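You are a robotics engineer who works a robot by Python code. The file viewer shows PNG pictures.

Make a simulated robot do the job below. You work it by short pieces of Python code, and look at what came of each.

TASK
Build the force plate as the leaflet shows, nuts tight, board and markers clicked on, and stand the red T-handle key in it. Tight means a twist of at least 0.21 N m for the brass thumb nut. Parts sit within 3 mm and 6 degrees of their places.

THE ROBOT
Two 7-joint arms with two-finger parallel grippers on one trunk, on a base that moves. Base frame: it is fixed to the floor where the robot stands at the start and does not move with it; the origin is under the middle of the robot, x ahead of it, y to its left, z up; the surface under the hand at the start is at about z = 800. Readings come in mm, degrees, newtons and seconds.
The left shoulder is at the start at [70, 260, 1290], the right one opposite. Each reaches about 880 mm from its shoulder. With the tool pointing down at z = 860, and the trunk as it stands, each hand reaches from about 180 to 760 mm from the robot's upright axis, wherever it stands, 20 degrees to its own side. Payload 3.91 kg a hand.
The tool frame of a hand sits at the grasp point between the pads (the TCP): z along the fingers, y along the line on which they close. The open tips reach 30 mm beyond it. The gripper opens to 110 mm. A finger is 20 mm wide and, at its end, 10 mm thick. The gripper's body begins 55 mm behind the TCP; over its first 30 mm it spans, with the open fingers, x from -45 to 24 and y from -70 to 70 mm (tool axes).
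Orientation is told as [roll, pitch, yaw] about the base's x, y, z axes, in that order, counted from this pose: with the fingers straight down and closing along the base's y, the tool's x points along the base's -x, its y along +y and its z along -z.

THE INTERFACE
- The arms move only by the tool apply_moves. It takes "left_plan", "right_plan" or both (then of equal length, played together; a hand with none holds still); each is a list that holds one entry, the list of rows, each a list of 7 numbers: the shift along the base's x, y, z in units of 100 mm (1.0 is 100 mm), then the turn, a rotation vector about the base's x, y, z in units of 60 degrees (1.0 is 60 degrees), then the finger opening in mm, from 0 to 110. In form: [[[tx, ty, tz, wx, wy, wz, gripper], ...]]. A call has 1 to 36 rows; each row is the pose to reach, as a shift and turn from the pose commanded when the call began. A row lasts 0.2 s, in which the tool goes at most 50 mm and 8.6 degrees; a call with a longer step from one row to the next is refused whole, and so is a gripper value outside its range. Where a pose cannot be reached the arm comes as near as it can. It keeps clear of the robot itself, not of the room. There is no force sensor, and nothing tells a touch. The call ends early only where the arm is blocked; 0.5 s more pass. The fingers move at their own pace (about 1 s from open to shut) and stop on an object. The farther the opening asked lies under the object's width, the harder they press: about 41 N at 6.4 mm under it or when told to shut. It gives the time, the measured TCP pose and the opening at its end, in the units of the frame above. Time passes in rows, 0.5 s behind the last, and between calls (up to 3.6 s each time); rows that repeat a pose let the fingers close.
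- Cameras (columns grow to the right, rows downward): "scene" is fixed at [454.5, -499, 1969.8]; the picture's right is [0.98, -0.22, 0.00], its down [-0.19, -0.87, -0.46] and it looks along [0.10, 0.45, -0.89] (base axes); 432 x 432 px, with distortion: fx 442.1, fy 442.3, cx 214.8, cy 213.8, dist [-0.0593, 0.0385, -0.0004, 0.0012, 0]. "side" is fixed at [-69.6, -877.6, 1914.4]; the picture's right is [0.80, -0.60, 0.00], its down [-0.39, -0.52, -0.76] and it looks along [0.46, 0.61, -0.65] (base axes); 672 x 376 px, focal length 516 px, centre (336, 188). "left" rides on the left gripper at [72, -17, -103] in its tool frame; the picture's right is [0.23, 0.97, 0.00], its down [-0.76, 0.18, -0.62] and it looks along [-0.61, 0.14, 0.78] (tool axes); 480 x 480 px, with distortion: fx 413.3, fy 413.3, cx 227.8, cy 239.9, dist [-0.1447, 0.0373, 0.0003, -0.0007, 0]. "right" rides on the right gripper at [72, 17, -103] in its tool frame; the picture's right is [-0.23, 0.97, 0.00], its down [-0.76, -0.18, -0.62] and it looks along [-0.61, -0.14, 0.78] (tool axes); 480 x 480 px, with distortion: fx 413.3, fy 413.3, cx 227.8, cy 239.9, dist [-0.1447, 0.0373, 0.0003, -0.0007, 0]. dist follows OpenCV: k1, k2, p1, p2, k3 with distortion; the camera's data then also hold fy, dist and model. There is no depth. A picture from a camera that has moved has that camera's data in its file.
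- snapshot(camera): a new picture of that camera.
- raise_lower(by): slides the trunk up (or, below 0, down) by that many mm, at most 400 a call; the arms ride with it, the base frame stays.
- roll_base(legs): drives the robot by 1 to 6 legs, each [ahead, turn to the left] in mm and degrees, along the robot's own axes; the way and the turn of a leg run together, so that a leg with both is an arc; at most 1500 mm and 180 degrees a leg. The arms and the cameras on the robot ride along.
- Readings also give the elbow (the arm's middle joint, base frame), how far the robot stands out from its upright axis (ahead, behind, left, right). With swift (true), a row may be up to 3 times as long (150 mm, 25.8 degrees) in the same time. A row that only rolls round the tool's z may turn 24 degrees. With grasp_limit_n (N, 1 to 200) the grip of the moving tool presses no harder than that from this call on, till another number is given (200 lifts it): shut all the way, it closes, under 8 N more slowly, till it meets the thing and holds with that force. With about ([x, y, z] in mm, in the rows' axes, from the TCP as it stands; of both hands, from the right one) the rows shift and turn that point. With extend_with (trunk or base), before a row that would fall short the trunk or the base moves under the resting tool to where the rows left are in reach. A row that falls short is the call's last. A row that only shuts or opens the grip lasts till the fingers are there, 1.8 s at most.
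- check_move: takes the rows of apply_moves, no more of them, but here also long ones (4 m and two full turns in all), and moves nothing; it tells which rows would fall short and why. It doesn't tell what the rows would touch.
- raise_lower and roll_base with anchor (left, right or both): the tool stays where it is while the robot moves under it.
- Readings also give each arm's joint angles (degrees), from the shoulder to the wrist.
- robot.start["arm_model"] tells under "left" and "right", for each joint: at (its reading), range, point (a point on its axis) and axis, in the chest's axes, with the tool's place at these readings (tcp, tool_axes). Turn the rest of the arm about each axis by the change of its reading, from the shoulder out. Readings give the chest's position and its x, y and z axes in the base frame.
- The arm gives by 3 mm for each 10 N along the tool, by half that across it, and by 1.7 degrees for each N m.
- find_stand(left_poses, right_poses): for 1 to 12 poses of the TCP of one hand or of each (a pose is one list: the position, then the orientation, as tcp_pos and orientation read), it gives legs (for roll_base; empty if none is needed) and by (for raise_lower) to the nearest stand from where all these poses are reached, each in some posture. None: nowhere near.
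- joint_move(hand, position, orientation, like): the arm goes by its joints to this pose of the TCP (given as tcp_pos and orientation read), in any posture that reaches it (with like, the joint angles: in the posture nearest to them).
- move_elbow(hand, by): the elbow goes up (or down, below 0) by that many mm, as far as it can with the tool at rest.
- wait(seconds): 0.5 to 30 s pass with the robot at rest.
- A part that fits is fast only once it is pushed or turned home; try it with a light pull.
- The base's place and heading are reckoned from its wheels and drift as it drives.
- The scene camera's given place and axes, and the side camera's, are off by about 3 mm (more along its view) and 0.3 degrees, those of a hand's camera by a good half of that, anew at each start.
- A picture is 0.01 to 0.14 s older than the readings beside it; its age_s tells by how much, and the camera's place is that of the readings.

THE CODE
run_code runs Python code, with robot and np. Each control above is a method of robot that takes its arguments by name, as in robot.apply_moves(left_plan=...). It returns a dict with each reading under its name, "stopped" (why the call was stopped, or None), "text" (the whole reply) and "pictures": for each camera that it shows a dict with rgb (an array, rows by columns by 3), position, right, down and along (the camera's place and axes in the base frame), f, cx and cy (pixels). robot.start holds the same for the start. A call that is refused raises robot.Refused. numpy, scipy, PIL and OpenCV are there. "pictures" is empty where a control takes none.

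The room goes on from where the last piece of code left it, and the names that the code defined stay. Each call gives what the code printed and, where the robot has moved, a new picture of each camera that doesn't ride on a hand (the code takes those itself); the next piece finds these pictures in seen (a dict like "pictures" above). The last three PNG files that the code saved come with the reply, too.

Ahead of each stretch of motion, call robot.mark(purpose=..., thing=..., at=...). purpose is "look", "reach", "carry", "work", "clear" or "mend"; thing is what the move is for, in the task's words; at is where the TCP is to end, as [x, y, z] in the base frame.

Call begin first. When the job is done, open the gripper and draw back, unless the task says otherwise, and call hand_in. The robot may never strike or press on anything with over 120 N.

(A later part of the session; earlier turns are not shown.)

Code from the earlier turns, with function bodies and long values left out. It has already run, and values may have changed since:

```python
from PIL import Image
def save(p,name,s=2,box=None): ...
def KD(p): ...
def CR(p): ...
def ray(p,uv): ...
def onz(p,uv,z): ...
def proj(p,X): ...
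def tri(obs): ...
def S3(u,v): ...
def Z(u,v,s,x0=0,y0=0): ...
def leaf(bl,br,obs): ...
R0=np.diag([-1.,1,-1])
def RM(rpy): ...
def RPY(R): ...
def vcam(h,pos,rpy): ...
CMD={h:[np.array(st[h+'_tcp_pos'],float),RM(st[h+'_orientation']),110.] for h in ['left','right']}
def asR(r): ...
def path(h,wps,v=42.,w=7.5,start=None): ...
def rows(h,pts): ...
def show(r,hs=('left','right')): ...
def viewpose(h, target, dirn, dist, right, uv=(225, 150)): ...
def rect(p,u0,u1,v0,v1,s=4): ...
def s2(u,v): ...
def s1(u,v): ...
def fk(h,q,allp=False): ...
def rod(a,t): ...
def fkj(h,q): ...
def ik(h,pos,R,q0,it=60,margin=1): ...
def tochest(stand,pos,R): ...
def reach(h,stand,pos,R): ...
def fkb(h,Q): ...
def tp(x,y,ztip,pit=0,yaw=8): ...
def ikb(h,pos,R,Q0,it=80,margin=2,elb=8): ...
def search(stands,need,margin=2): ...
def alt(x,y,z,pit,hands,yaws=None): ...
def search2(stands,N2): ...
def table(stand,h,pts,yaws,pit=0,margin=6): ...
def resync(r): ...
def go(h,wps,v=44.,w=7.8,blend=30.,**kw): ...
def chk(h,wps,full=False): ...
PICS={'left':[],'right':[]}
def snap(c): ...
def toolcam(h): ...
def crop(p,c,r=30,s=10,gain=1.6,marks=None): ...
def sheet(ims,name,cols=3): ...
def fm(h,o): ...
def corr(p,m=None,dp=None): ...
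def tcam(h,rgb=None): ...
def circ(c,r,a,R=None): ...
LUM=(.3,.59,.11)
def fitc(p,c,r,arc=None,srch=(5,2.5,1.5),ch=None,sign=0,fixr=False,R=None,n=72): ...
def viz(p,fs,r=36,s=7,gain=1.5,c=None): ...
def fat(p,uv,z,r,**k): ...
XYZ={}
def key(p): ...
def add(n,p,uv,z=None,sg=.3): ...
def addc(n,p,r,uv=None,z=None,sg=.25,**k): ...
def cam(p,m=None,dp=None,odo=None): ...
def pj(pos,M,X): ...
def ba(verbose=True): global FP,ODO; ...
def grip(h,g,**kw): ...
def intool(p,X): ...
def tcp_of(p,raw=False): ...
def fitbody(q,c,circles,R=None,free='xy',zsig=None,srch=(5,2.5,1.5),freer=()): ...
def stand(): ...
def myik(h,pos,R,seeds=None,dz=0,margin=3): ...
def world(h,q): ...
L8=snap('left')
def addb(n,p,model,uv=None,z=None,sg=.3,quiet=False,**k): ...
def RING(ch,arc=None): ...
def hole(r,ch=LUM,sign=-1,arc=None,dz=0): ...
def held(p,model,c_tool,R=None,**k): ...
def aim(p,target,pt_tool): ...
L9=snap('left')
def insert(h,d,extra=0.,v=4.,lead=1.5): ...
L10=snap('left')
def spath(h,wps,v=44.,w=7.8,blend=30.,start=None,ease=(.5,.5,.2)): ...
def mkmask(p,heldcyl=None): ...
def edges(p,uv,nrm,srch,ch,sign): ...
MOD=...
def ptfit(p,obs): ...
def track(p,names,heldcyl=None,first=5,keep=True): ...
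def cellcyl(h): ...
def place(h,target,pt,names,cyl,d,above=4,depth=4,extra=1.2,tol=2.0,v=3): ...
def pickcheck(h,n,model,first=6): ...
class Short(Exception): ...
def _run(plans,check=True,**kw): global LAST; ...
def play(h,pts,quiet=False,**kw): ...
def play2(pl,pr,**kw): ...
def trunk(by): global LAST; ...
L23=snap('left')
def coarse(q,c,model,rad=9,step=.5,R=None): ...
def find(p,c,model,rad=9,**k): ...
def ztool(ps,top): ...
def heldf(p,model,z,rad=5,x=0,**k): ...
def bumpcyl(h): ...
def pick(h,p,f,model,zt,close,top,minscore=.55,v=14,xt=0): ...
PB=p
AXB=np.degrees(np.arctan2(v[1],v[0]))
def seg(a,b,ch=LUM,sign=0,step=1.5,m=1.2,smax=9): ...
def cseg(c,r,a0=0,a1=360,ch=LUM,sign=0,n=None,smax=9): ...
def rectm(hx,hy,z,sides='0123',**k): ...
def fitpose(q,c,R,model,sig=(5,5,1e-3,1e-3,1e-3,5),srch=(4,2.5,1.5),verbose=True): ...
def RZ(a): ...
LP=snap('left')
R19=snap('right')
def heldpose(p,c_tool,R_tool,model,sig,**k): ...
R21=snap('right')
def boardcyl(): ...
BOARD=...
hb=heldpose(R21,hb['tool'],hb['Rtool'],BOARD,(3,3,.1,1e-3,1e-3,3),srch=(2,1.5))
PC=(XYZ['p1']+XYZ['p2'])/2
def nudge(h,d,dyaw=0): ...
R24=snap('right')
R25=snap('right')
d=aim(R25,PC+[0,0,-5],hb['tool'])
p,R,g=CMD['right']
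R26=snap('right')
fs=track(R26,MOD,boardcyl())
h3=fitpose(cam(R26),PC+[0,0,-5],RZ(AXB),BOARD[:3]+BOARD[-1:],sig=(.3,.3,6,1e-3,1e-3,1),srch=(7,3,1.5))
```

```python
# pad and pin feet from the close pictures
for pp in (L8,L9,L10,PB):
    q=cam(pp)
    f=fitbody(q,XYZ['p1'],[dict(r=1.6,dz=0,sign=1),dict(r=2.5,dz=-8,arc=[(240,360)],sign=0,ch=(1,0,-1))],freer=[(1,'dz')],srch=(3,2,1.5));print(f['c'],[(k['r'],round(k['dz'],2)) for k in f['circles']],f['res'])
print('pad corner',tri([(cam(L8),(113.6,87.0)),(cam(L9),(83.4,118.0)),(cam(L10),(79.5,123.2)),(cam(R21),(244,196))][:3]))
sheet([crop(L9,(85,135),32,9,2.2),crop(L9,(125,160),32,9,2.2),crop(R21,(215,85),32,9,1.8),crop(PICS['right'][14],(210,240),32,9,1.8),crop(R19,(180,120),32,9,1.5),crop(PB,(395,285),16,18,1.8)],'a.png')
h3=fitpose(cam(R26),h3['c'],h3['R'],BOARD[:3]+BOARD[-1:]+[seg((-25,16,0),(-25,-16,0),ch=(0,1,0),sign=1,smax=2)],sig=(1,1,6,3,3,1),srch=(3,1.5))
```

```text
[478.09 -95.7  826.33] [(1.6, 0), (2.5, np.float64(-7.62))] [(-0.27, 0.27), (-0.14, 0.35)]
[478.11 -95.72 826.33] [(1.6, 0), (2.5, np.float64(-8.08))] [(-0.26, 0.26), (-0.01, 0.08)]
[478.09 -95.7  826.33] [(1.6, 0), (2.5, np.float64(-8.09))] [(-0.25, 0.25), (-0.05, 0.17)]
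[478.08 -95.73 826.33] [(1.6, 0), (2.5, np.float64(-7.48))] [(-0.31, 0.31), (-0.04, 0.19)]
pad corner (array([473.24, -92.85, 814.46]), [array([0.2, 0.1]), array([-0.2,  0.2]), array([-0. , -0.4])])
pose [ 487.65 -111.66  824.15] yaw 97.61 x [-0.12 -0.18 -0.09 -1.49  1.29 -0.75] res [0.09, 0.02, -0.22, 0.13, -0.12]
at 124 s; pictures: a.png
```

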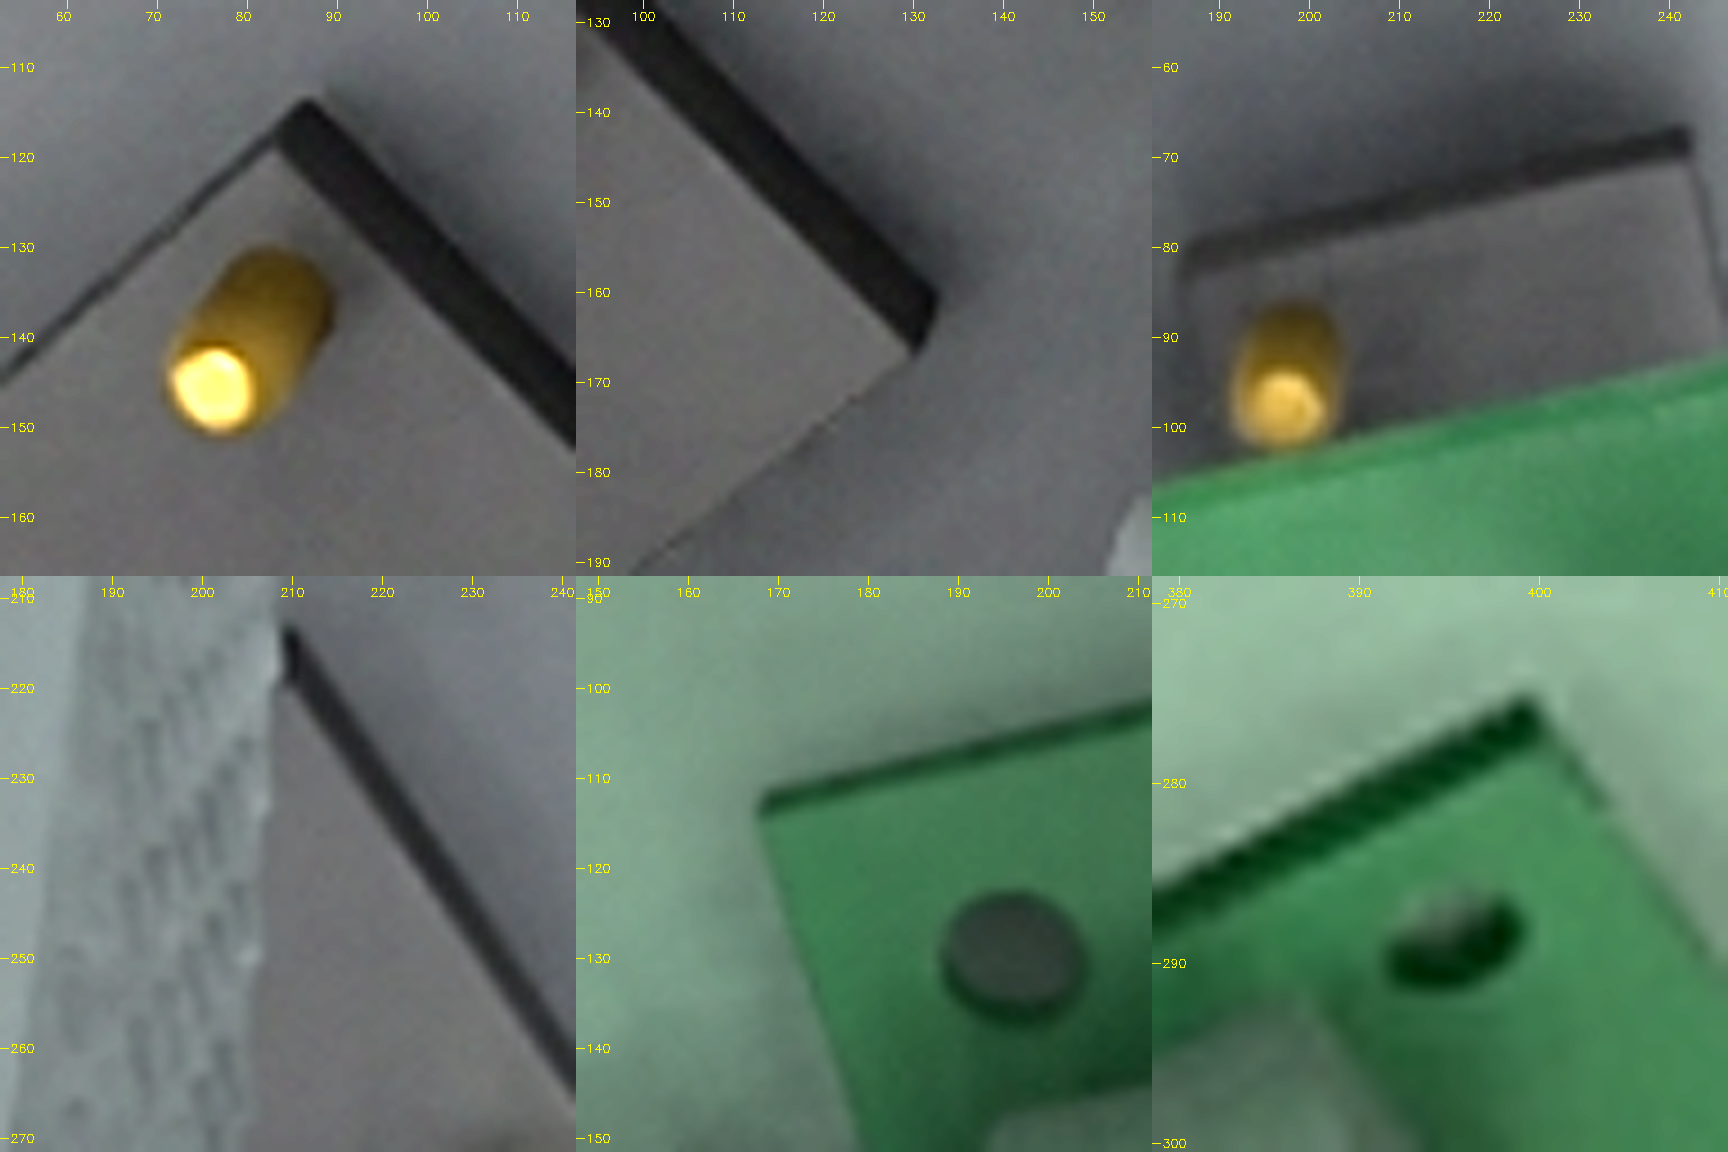

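```python
robot.mark(purpose='mend',thing='board',at=(CMD['right'][0]+[0,0,14]).tolist())
p,R,g=CMD['right']
play('right',[(p,R,g),(p,R,g),(p+[0,0,4],R,g),(p+[0,0,12],R,g),(p+[0,0,17],R,g),(p+[0,0,13],R,g),(p+[0,0,9],R,g),(p+[0,0,8],R,g)],grasp_limit_n=200)
R27=snap('right');fs=track(R27,MOD,boardcyl())
BOARD2=BOARD[:3]+BOARD[-1:]+[seg((-25,16,0),(-25,-16,0),ch=(0,1,0),sign=1,smax=2)]
hb2=heldpose(R27,[.5,.5,34],R0,BOARD2,(2,2,.7,1,1,2),srch=(4,2,1.5))
d=aim(R27,PC+[0,0,-5],hb2['tool']);print('dyaw',AXB-hb2['yaw'])
Image.fromarray(viz(R27,[hb2],80,7,1.5,c=(220,150))).save('a.png')
```

```text
right pos [487.6, -111.1, 864.6] ori [-0.2, 0.1, 97.0] open 20.8 err [-0.48  0.72  0.04] q [73.8, -2.3, -118.8, 109.0, -68.4, -24.3, 109.0]
t 126.1 stopped None chest [170.6, -109.8, 1336.7]
track ('right', 25) dp [-1.07 -0.51  0.4   0.    0.01  0.02] {'ry': [-0.0, -0.0], 'rr': [0.6, 0.1], 'rg': [-0.2, 0.1]}
pose [ 487.69 -112.24  831.44] yaw 97.20 x [-0.38 -0.03 -0.23 -1.83  0.82  0.1 ] res [-0.08, -0.03, -0.16, -0.21, -0.14]
in tool [ 0.88  0.47 34.23] rot [-1.83  0.82  0.1 ]
to go [  0.63   0.73 -10.11] tilt [-0.45  0.13]
dyaw 0.6438537077009698
at 126 s; pictures: scene, side, a.png
```

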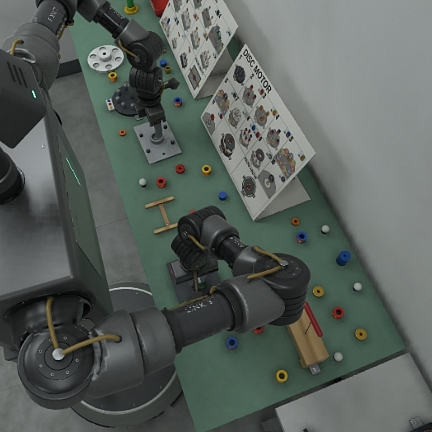

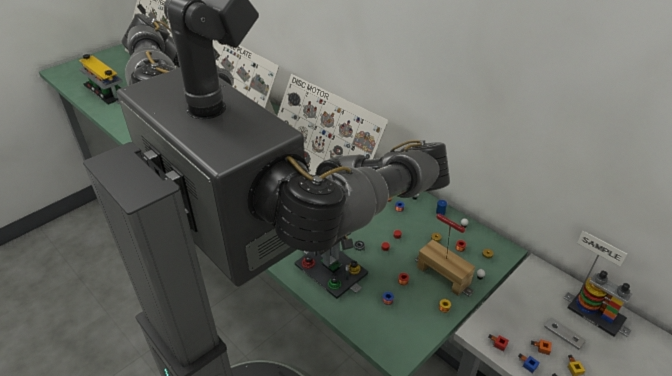

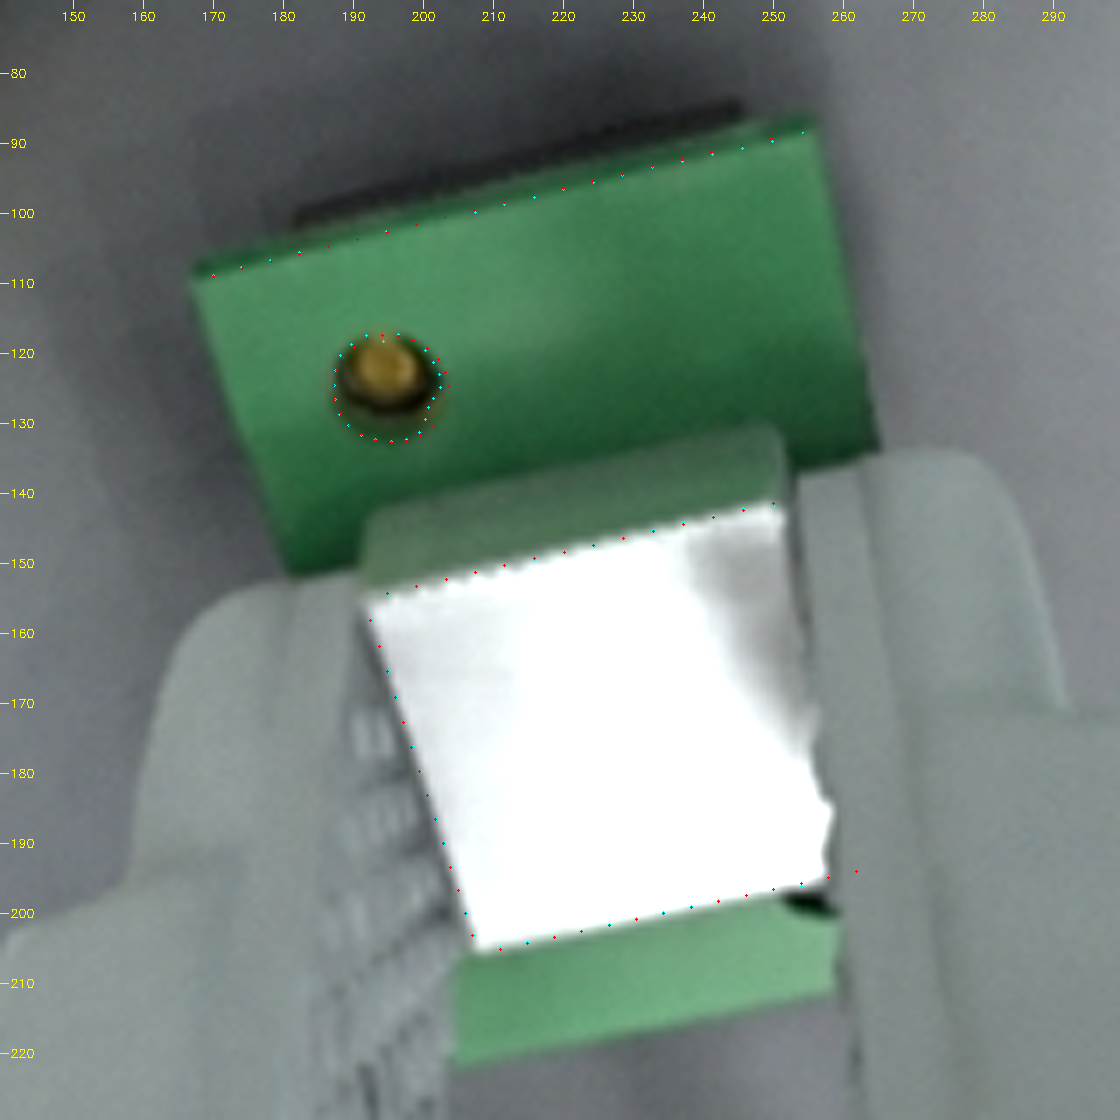

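```python
robot.mark(purpose='work',thing='board',at=(CMD['right'][0]+[0,0,-11]).tolist())
insert('right',[.3,.4,d[2]],1.5,v=2.5,lead=.5)
R28=snap('right');fs=track(R28,MOD,boardcyl());d=aim(R28,PC+[0,0,-5],hb2['tool'])
if d[2]>-2.5:
    p,R,g=CMD['right'];play('right',[(p+[0,0,z],R,g) for z in(-3,-6,-9,-11,-11)])
    R29=snap('right');fs=track(R29,MOD,boardcyl());aim(R29,PC+[0,0,-5],hb2['tool'])
    h3=heldpose(R29,hb2['tool'],hb2['Rtool'],BOARD[:3],(.3,.3,3,1e-3,1e-3,1),srch=(3,2,1.5))
    sheet([crop(R28,(220,150),70,6,1.5),crop(R29,(220,150),70,6,1.5)],'a.png',2)
```

```text
right pos [487.8, -111.0, 854.6] ori [-0.1, 0.2, 97.1] open 20.8 err [-0.58  0.42  1.65] q [72.7, -2.3, -119.4, 107.3, -67.6, -24.9, 107.3]
t 127.6 stopped None chest [171.0, -109.5, 1336.8]
track ('right', 26) dp [-2.07  0.39  0.57  0.01  0.02  0.03] {'ry': [-0.0, 0.0], 'rr': [0.5, -0.1], 'rg': [-0.0, -0.0]}
to go [ 0.26  0.37 -0.48] tilt [-0.28  0.25]
right pos [487.8, -111.0, 854.5] ori [-0.4, 0.3, 97.1] open 20.8 err [-0.58  0.42 12.55] q [72.6, -2.4, -119.3, 106.9, -67.8, -25.0, 107.0]
t 128.7 stopped None chest [168.3, -109.8, 1337.1]
track ('right', 27) dp [ 0.64  0.26 -0.74 -0.   -0.01  0.02] {'ry': [0.0, 0.1], 'rr': [0.2, -0.2], 'rg': [-0.4, -0.1]}
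to go [ 0.17  0.46 -0.49] tilt [-0.66  0.33]
pose [ 488.13 -111.96  821.97] yaw 97.14 x [ 0.01  0.02  0.16  0.    0.   -0.16] res [0.05, -0.02, -0.02]
in tool [ 0.86  0.5  34.07] rot [-1.83  0.82 -0.06]
at 129 s; pictures: scene, side, a.png
```

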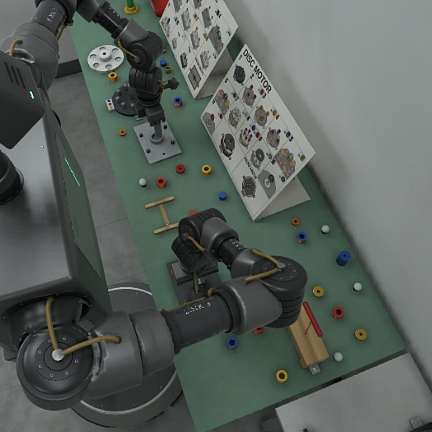

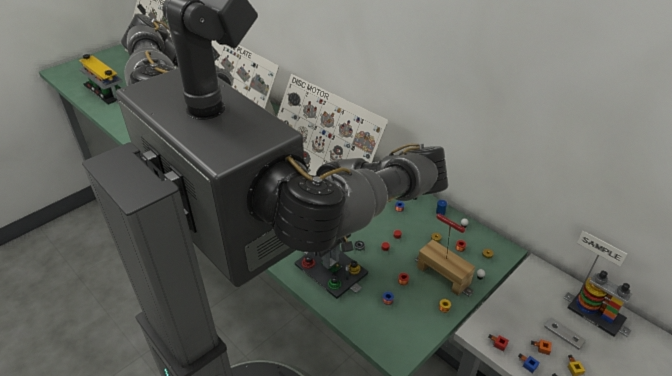

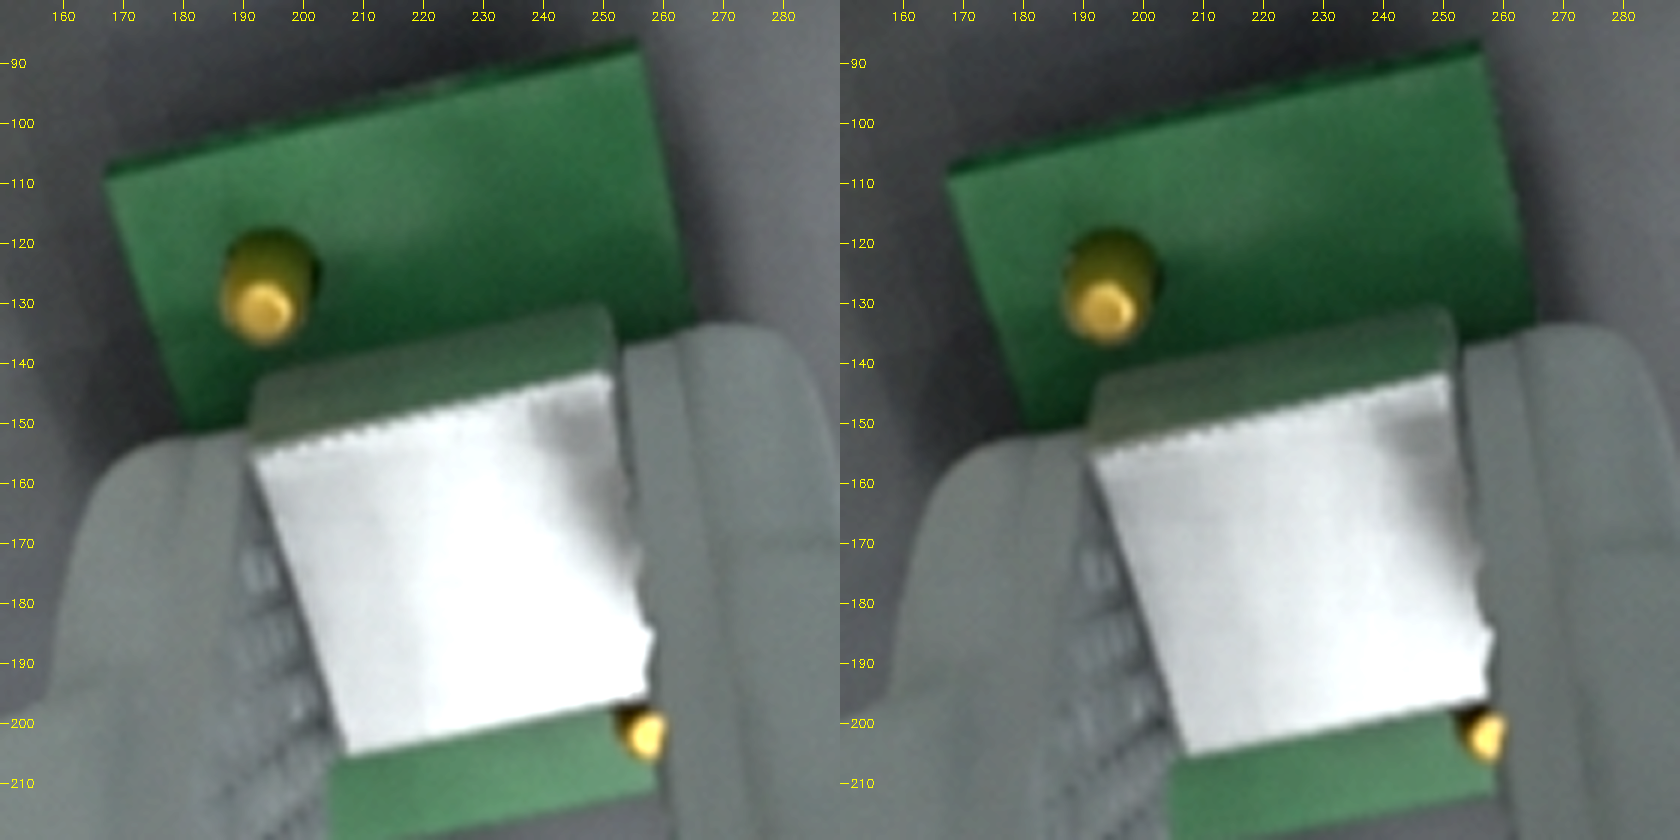

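```python
p,R,g=CMD['right']
play('right',[(p+[0,0,z],R,g) for z in(4,8,10.5,10.5,10.5)],grasp_limit_n=2)
R30=snap('right');track(R30,MOD,boardcyl());aim(R30,PC+[0,0,-5],hb2['tool'])
p,R,g=CMD['right']
play('right',[(p+[0,0,z],R,g) for z in(1.5,3,4.5)])
R31=snap('right');track(R31,MOD,boardcyl());aim(R31,PC+[0,0,-5],hb2['tool'])
for pp in(R29,R30,R31):
    h3=fitpose(cam(pp),PC+[0,0,-4],RZ(AXB),BOARD[:3]+BOARD2[-1:],sig=(.3,.5,6,1e-3,1e-3,1),srch=(6,3,1.5));print('tool',intool(pp,h3['c']))
sheet([crop(R30,(220,150),70,6,1.5),crop(R31,(220,150),70,6,1.5)],'a.png',2)
```

```text
right pos [488.8, -110.9, 852.5] ori [-0.5, 0.1, 97.2] open 21.8 err [0.42 0.52 0.05] q [72.2, -2.2, -119.5, 107.1, -67.5, -25.7, 106.9]
t 129.8 stopped None chest [171.1, -108.6, 1335.3]
track ('right', 28) dp [ 0.58  0.79  1.74  0.01 -0.01 -0.01] {'ry': [-0.1, -0.0], 'rr': [0.1, -0.2], 'rg': [0.4, 0.4]}
to go [0.13 0.43 2.71] tilt [-0.71  0.09]
right pos [488.8, -110.9, 856.9] ori [-0.2, 0.3, 96.9] open 21.7 err [ 0.42  0.52 -0.05] q [72.8, -2.4, -119.0, 107.5, -68.2, -24.8, 107.8]
t 130.9 stopped None chest [171.2, -109.6, 1335.8]
track ('right', 29) dp [ 0.06 -0.32  0.67 -0.   -0.    0.01] {'ry': [-0.1, -0.0], 'rr': [0.4, -0.1], 'rg': [-0.0, 0.1]}
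to go [ 0.27 -0.31 -2.59] tilt [-0.34  0.26]
pose [ 487.84 -111.62  821.53] yaw 97.58 x [-0.05  0.5  -0.8  -0.    0.   -0.26] res [-0.05, -0.31, -0.05, 0.19]
tool [ 0.49  0.75 34.5 ]
pose [ 487.85 -111.57  821.58] yaw 97.67 x [-0.    0.48 -0.75  0.    0.   -0.17] res [-0.13, -0.3, -0.04, 0.11]
tool [ 0.47  0.74 31.25]
pose [ 487.8  -111.25  823.53] yaw 97.20 x [ 0.33  0.48  1.21  0.    0.   -0.65] res [-0.21, -0.49, -0.04, 0.04]
tool [ 0.9   0.73 34.61]
at 131 s; pictures: scene, side, a.png
```

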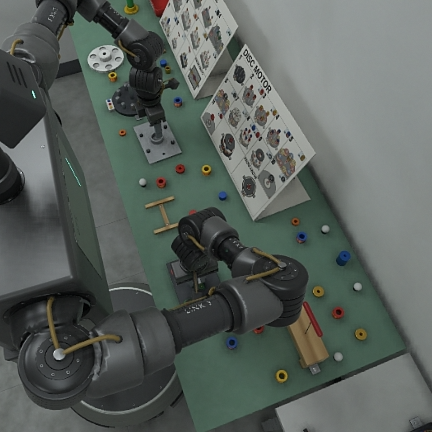

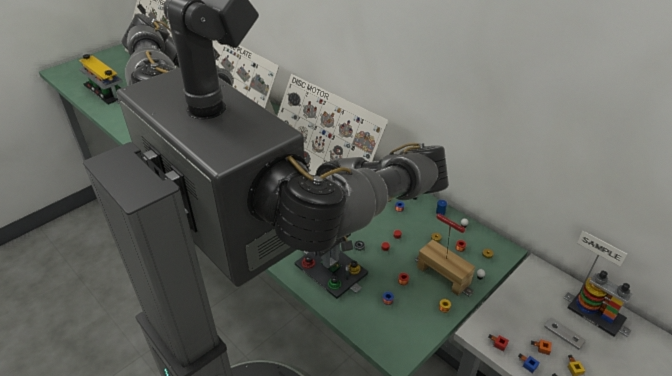

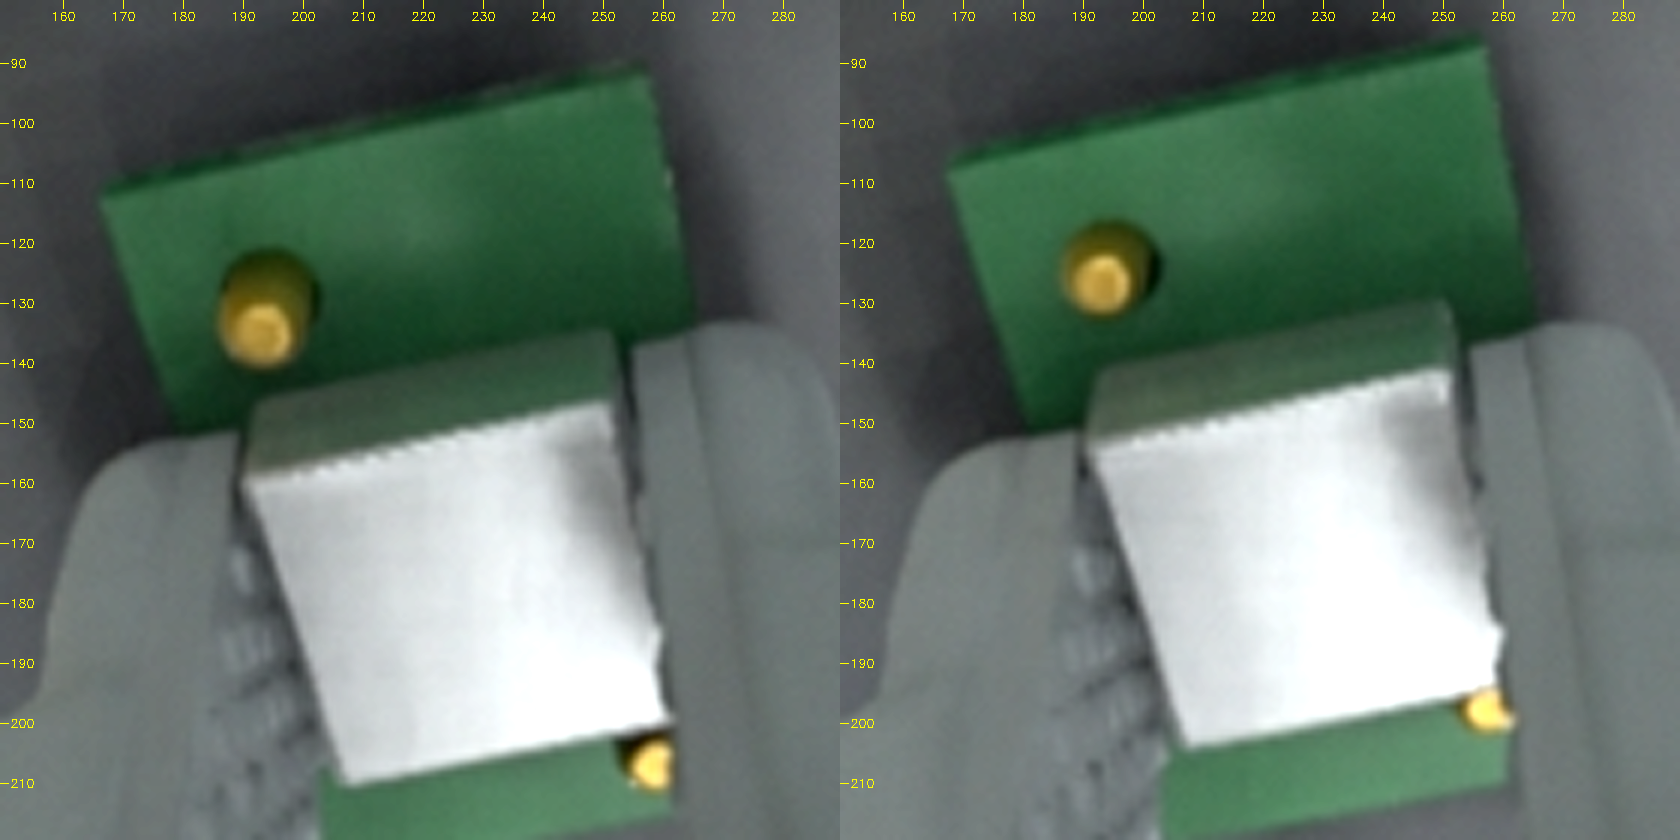

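```python
robot.mark(purpose='mend',thing='board',at=(CMD['right'][0]+[0,0,14]).tolist())
p,R,g=CMD['right']
play('right',[(p+[0,0,z],R,g) for z in(1.5,3,5,8,12,14)])
R32=snap('right');track(R32,MOD,boardcyl());aim(R32,PC+[0,0,-5],hb2['tool'])
h3=heldpose(R32,[.9,.7,34.6],R0,BOARD[:3]+BOARD2[-1:],(.3,.5,6,1e-3,1e-3,1),srch=(6,3,1.5))
sheet([crop(R31,(220,150),70,6,1.5),crop(R32,(220,150),70,6,1.5)],'a.png',2)
```

```text
right pos [487.8, -112.4, 872.1] ori [-0.2, 0.2, 96.8] open 21.7 err [-0.58 -0.98  1.15] q [74.3, -2.2, -117.8, 109.9, -69.7, -24.0, 110.1]
t 132.4 stopped None chest [171.3, -109.4, 1335.7]
track ('right', 30) dp [ 0.29  0.45 -0.34  0.01 -0.    0.  ] {'ry': [0.0, -0.0], 'rr': [0.1, 0.0], 'rg': [-0.3, 0.2]}
to go [  0.37   0.57 -17.23] tilt [-0.42  0.24]
pose [ 487.75 -112.11  838.12] yaw 96.91 x [ 0.01 -0.01 -0.06  0.    0.   -0.03] res [-0.17, -0.27, 0.01, 0.06]
in tool [ 0.89  0.69 34.66] rot [ 0.    0.   -0.03]
at 132 s; pictures: scene, side, a.png
```

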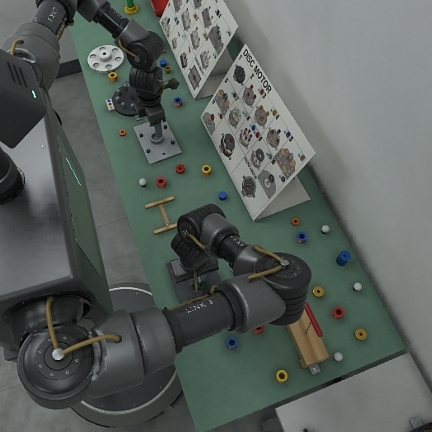

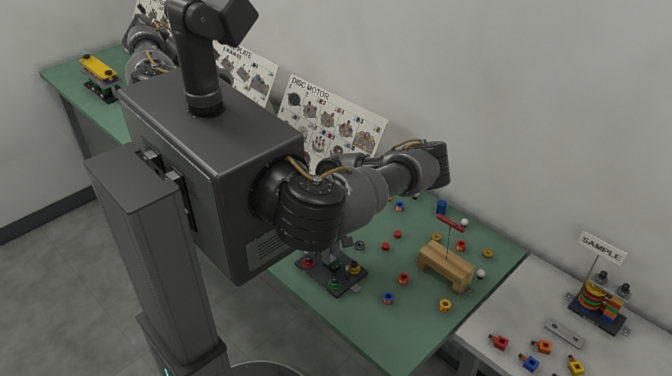

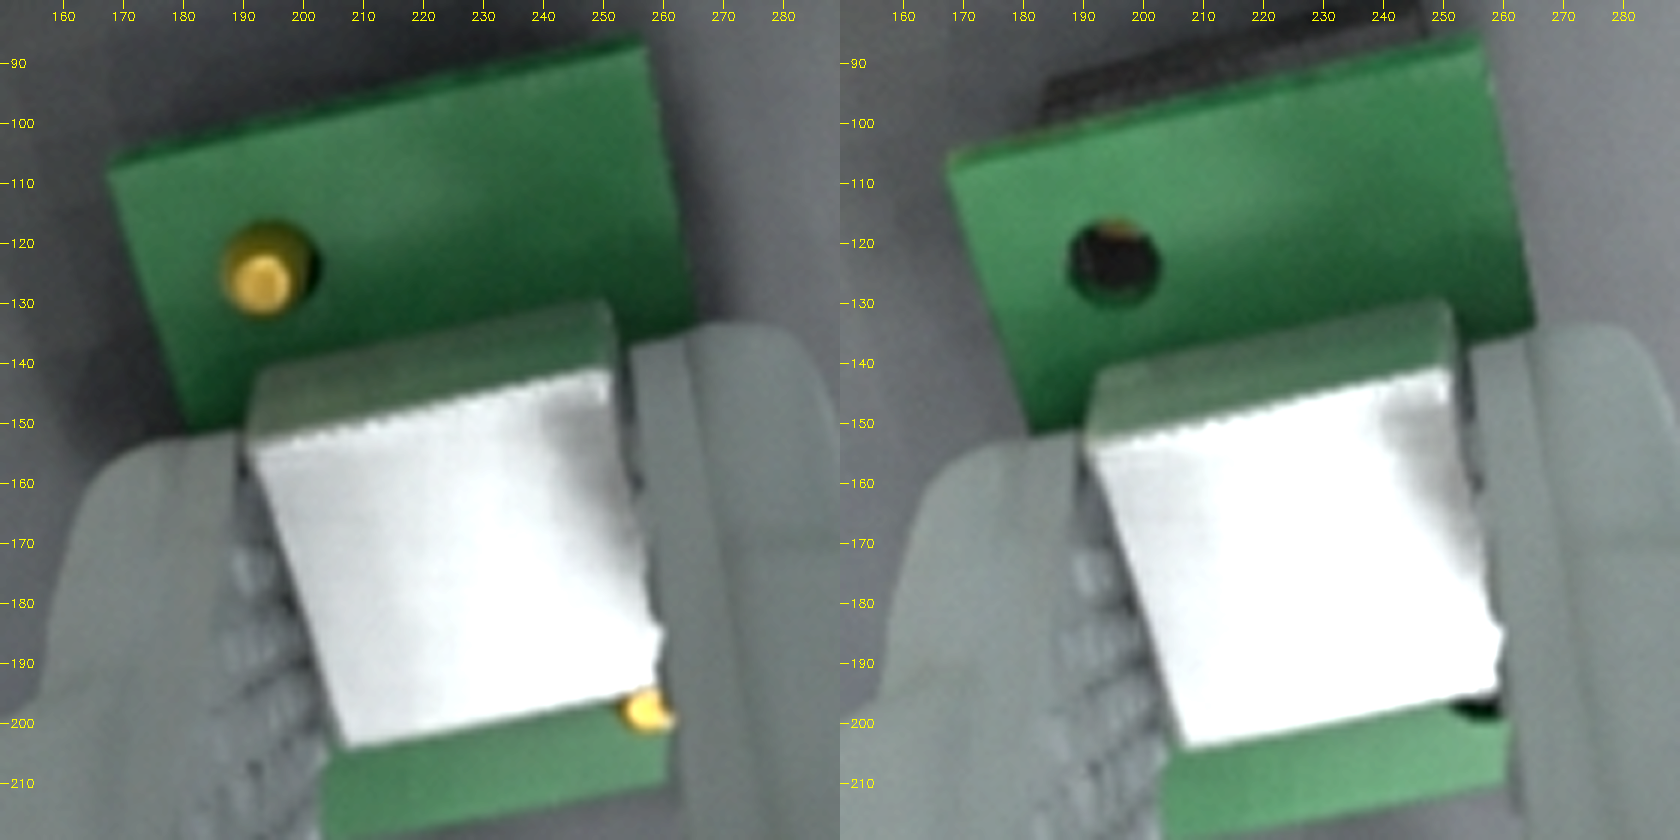

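```python
robot.mark(purpose='work',thing='board',at=(CMD['right'][0]+[0,0,-18]).tolist())
p,R,g=CMD['right'];R_=RZ(.4)@R
play('right',[(p+[.2,.3,z],R_,g) for z in(-2,-6,-9.5)],grasp_limit_n=200)
R33=snap('right');track(R33,MOD,boardcyl());h3=heldpose(R33,[.9,.7,34.6],R0,BOARD[:3]+BOARD2[-1:],(.3,.5,1,1e-3,1e-3,1),srch=(3,1.5))
d=aim(R33,PC+[0,0,-5],h3['tool']+[0,-.25,0])
assert np.linalg.norm(d[:2])<1.6
insert('right',[d[0]*.6,d[1]*.6,d[2]],1.5,v=2.5,lead=.5)
R34=snap('right');track(R34,MOD,boardcyl());d=aim(R34,PC+[0,0,-5],h3['tool'])
assert d[2]>-2
p,R,g=CMD['right'];play('right',[(p+[0,0,z],R,g) for z in(-3,-6,-8,-8,-4,0,.8)])
R35=snap('right');track(R35,MOD,boardcyl());d=aim(R35,PC+[0,0,-5],h3['tool'])
sheet([crop(R33,(220,150),70,6,1.5),crop(R35,(220,150),70,6,1.5)],'a.png',2)
```

```text
right pos [487.9, -110.8, 861.9] ori [-0.2, 0.2, 97.2] open 20.8 err [-0.68  0.32  0.45] q [73.1, -2.3, -118.5, 108.3, -68.8, -24.7, 108.1]
t 133.4 stopped None chest [171.4, -109.4, 1335.7]
track ('right', 31) dp [ 0.29 -0.11  0.6   0.   -0.01  0.02] {'ry': [-0.0, 0.1], 'rr': [0.3, -0.1], 'rg': [-0.1, -0.3]}
pose [ 487.71 -111.44  828.08] yaw 97.38 x [-0.01  0.03 -0.03  0.    0.   -0.06] res [-0.17, -0.35, -0.02, 0.07]
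in tool [ 0.91  0.73 34.63] rot [ 0.    0.   -0.06]
to go [ 0.37 -0.1  -6.76] tilt [-0.43  0.24]
right pos [487.1, -109.9, 855.4] ori [-0.2, 0.1, 97.2] open 20.8 err [-1.71  1.28  2.21] q [73.1, -2.4, -119.5, 107.6, -67.5, -24.7, 107.4]
t 134.8 stopped None chest [170.7, -109.6, 1333.7]
track ('right', 32) dp [ 0.13 -0.7   0.64 -0.    0.   -0.02] {'ry': [-0.0, -0.1], 'rr': [0.1, 0.2], 'rg': [0.1, 0.2]}
to go [ 0.47  0.17 -0.08] tilt [-0.37  0.01]
right pos [487.1, -109.9, 855.4] ori [-0.2, 0.2, 97.2] open 20.8 err [-1.71  1.28  1.41] q [73.0, -2.4, -119.3, 107.6, -67.7, -24.8, 107.4]
t 136.4 stopped None chest [170.6, -110.1, 1333.4]
track ('right', 33) dp [ 0.06 -0.7   0.72 -0.    0.   -0.01] {'ry': [-0.0, -0.1], 'rr': [0.2, 0.2], 'rg': [-0.0, 0.2]}
to go [ 0.46  0.2  -0.14] tilt [-0.41  0.03]
at 136 s; pictures: scene, side, a.png
```

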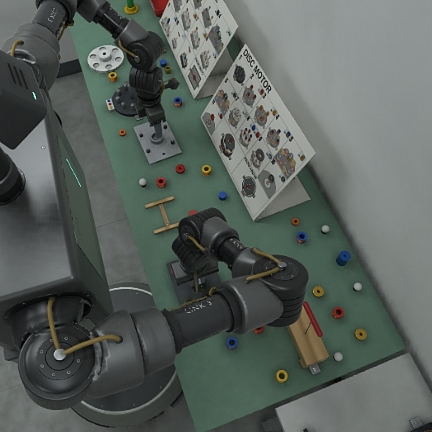

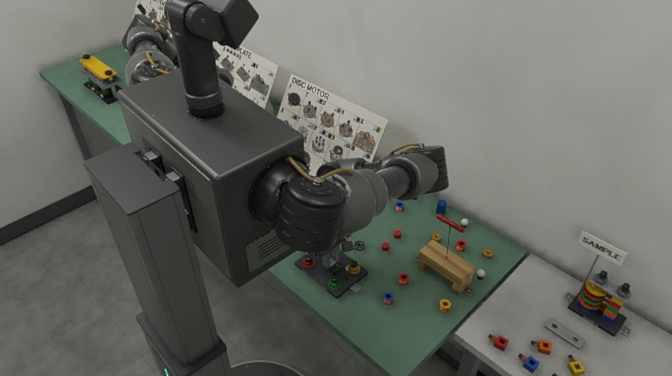

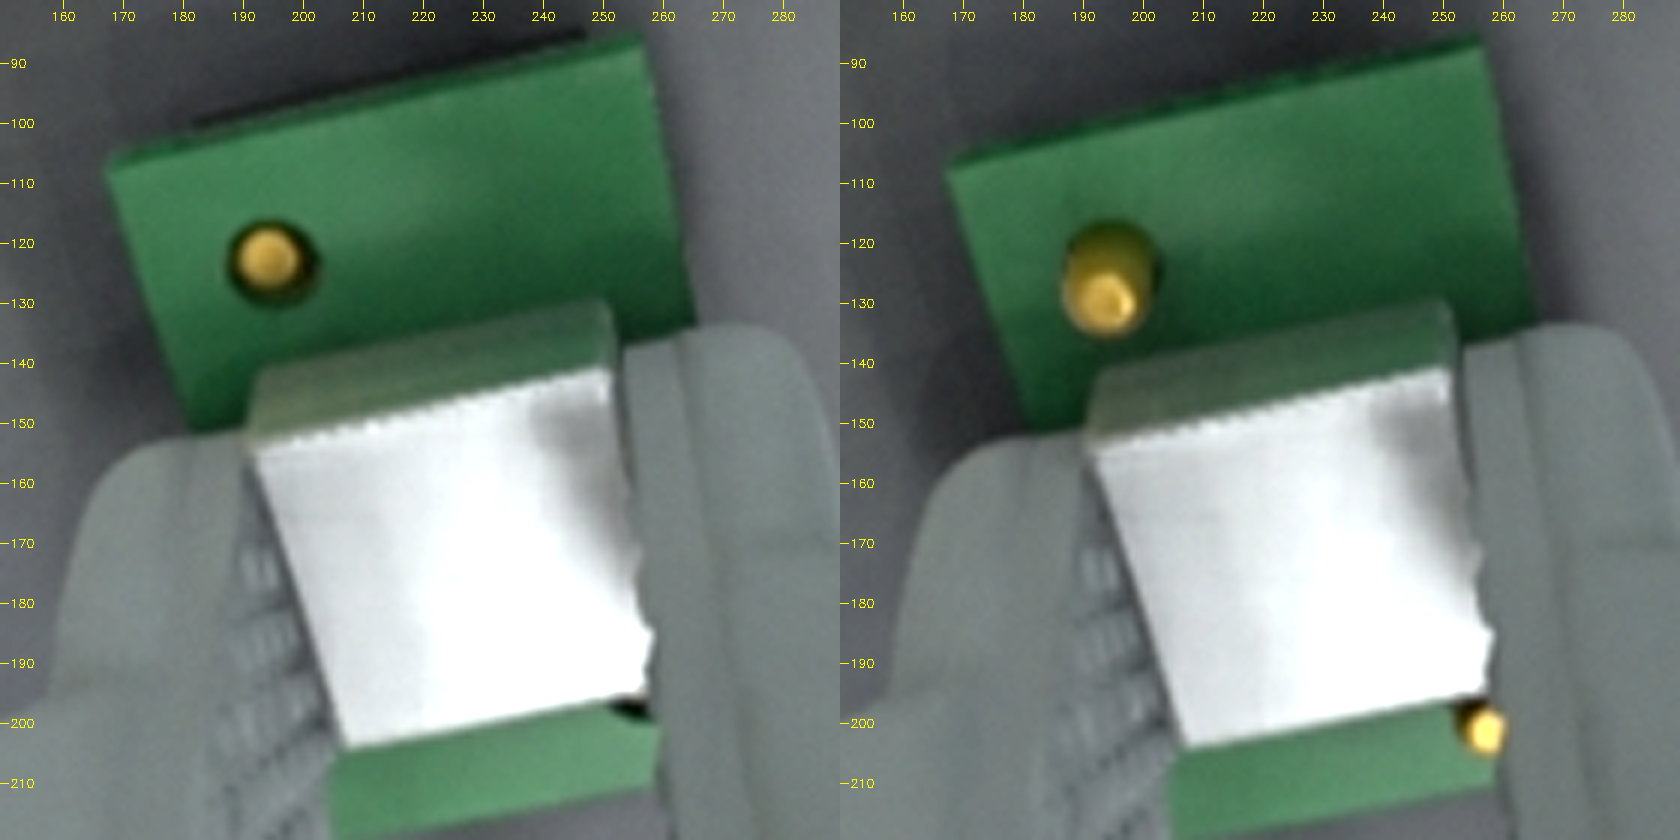

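```python
grip('right',26)
R36=snap('right');track(R36,MOD,boardcyl())
BM=BOARD[:3]+BOARD2[-1:]
h4=fitpose(cam(R36),PC+[0,0,-5],RZ(AXB),BM,sig=(.3,.5,6,1e-3,1e-3,1),srch=(5,3,1.5));tl=intool(R36,h4['c']);print('tool',tl)
p,R,g=CMD['right'];sh=R[:,1]*np.clip(tl[1]-.73,-1,1)*.7
play('right',[(p+sh,R,26),(p+sh,R,12),(p+sh,R,12)],grasp_limit_n=1)
R37=snap('right');track(R37,MOD,boardcyl())
p,R,g=CMD['right'];play('right',[(p+[0,0,z],R,g) for z in(1.2,2.4,3.6)])
R38=snap('right');track(R38,MOD,boardcyl())
for pp in(R37,R38):
    h4=fitpose(cam(pp),PC+[0,0,-4.5],RZ(AXB),BM,sig=(.3,.5,6,1e-3,1e-3,1),srch=(6,3,1.5));print('tool',intool(pp,h4['c']))
sheet([crop(R37,(220,150),70,6,1.5),crop(R38,(220,150),70,6,1.5)],'a.png',2)
```

```text
right pos [488.0, -110.9, 853.8] ori [-0.2, 0.2, 97.2] open 26.0 err [-0.81  0.28 -0.19] q [72.9, -2.4, -119.4, 107.4, -67.6, -24.8, 107.2]
t 137.2 stopped None chest [170.8, -109.9, 1333.8]
track ('right', 34) dp [ 0.6  -0.06  0.7   0.   -0.01  0.02] {'ry': [-0.0, 0.1], 'rr': [0.3, -0.1], 'rg': [-0.1, -0.2]}
pose [ 488.02 -111.62  821.39] yaw 97.76 x [-0.07  0.32  0.06  0.    0.   -0.08] res [-0.02, -0.21, -0.09, 0.19]
tool [ 1.11  0.63 33.87]
right pos [488.2, -110.7, 853.8] ori [0.1, 0.2, 97.5] open 21.9 err [-0.67  0.47 -0.19] q [72.9, -2.4, -119.3, 107.1, -67.5, -24.5, 106.9]
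t 139.2 stopped None chest [170.4, -109.8, 1333.8]
track ('right', 35) dp [-0.39  0.03  0.29  0.    0.    0.01] {'ry': [-0.0, -0.0], 'rr': [0.2, -0.1], 'rg': [0.0, 0.1]}
right pos [488.4, -111.0, 856.1] ori [0.1, 0.3, 97.5] open 21.7 err [-0.47  0.17 -1.49] q [73.1, -2.5, -119.1, 107.5, -67.9, -24.3, 107.3]
t 140.4 stopped None chest [171.0, -109.9, 1333.8]
track ('right', 36) dp [ 0.07 -0.58 -0.37 -0.01 -0.    0.02] {'ry': [0.0, 0.1], 'rr': [0.3, -0.2], 'rg': [-0.2, -0.2]}
pose [ 487.98 -111.65  821.62] yaw 97.62 x [-0.09  0.36 -0.2   0.    0.   -0.22] res [-0.05, -0.43, -0.04, 0.2]
tool [ 1.21  0.68 33.91]
pose [ 487.96 -111.57  821.49] yaw 97.62 x [-0.01  0.37 -0.34  0.    0.   -0.22] res [-0.1, -0.39, -0.04, 0.13]
tool [ 1.29  0.7  35.88]
at 140 s; pictures: scene, side, a.png
```

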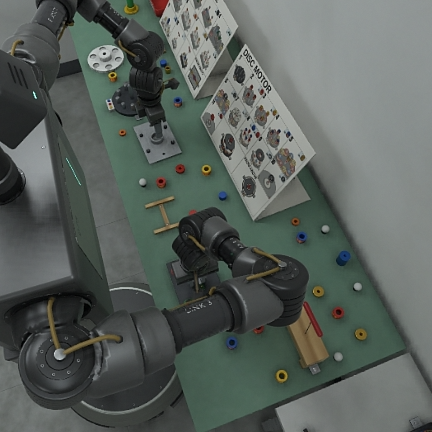

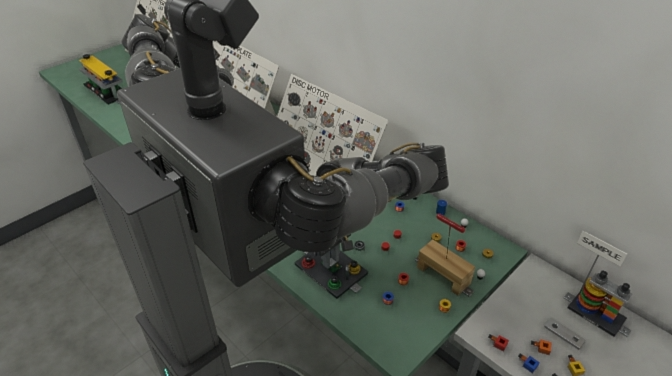

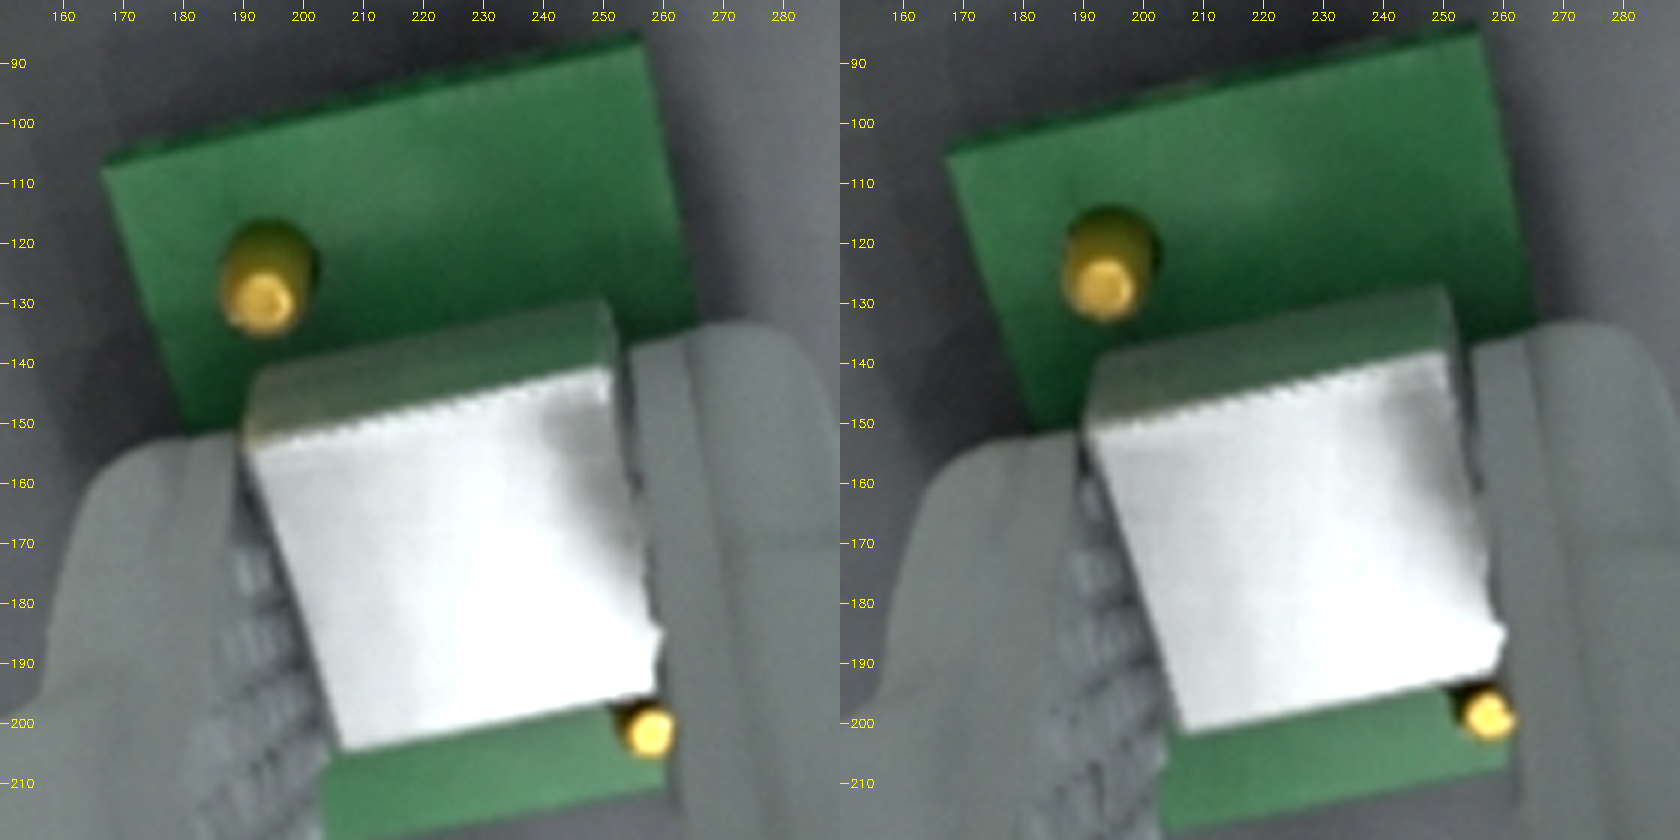

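```python
robot.mark(purpose='clear',thing='board',at=[720,-125,945])
grip('right',32,grasp_limit_n=200)
go('right',[(CMD['right'][0]+[0,0,28],None,32,20)],quiet=True)
R39=snap('right');track(R39,MOD,None)
h4=fitpose(cam(R39),PC+[0,0,-4.5],RZ(AXB),rectm(10.85,10.85,10,sign=1)+BOARD2[-1:],sig=(.3,.5,6,1e-3,1e-3,1),srch=(6,3,1.5))
go('right',[(CMD['right'][0]+[3,0,35],None,32,30),((720,-125,945),None,36)],blend=18)
# top plate model: origin on its upper face, x along its length
q=cam(LP)
hs=[fitc(q,onz(q,Z(*uv,2),806),4.4,ch=LUM,sign=-1,srch=(3,2,1.5)) for uv in[(203,191),(691,300)]]
for f in hs: print('hole',f['c'],f['r'],f['res'])
print(np.linalg.norm(hs[0]['c']-hs[1]['c']))
cc=(hs[0]['c']+hs[1]['c'])/2
fr=fitbody(q,cc,[dict(r=19,dz=15,sign=0,arc=[(215,325)]),dict(r=15,dz=15,sign=-1,arc=[(0,180)]),dict(r=19,dz=0,sign=-1,arc=[(230,310)])],freer=[(0,'r'),(0,'dz'),(1,'r')],srch=(3,2,1.5));print(fr['c']-cc,fr['circles'],fr['res'])
print('corners',onz(q,[Z(851,112,2),Z(128,370,2)],806)-cc)
sheet([viz(LP,[fr],60,6,1.1),crop(LP,(325,57),20,18,1.5),crop(LP,(270,210),20,18,1.5),crop(L23,(425,208),20,18,1.5)],'a.png',2)
```

```text
right pos [488.5, -109.2, 857.0] ori [0.1, 0.3, 97.5] open 31.9 err [-0.37  1.97 -0.59] q [73.2, -2.5, -119.0, 107.6, -68.0, -24.2, 107.4]
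t 141.2 stopped None chest [170.9, -109.8, 1333.8]
track ('right', 37) dp [-0.97  0.27  0.46  0.01  0.01  0.03] {'rb': [0.3, -0.0], 'ry': [-0.4, 0.1], 'rr': [0.5, -0.1], 'rg': [-0.3, 0.3], 'p1': [0.1, 0.1], 'p2': [-0.1, -0.1]}
pose [ 488.49 -111.47  821.04] yaw 97.63 x [ 0.02 -0.17 -0.79  0.    0.   -0.21] res [-0.08, -0.35, -0.54, -0.38, 0.19]
right pos [719.3, -122.8, 944.5] ori [-0.1, 0.0, 97.4] open 35.8 err [-0.7  2.2 -0.5] q [88.2, 3.4, -115.6, 77.0, -64.4, 3.7, 72.6]
t 144.5 stopped None chest [170.2, -109.6, 1335.9]
hole [446.88 457.63 806.  ] 4.788344887993002 0.0987614529439374
hole [471.26 335.16 806.  ] 4.734357582888327 0.06805388678672468
124.87493127263157
[0.03 0.09 0.  ] [{'r': np.float64(20.834402663375908), 'dz': np.float64(15.293819295377398), 'sign': 0, 'arc': [(215, 325)]}, {'r': np.float64(15.544613558395072), 'dz': 15, 'sign': -1, 'arc': [(0, 180)]}, {'r': 19, 'dz': 0, 'sign': -1, 'arc': [(230, 310)]}] [(0.0, 0.14), (0.02, 0.06), None]
corners [[ 69.73 -68.26   0.  ]
 [-69.64  67.72   0.  ]]
at 144 s; pictures: scene, side, a.png
```

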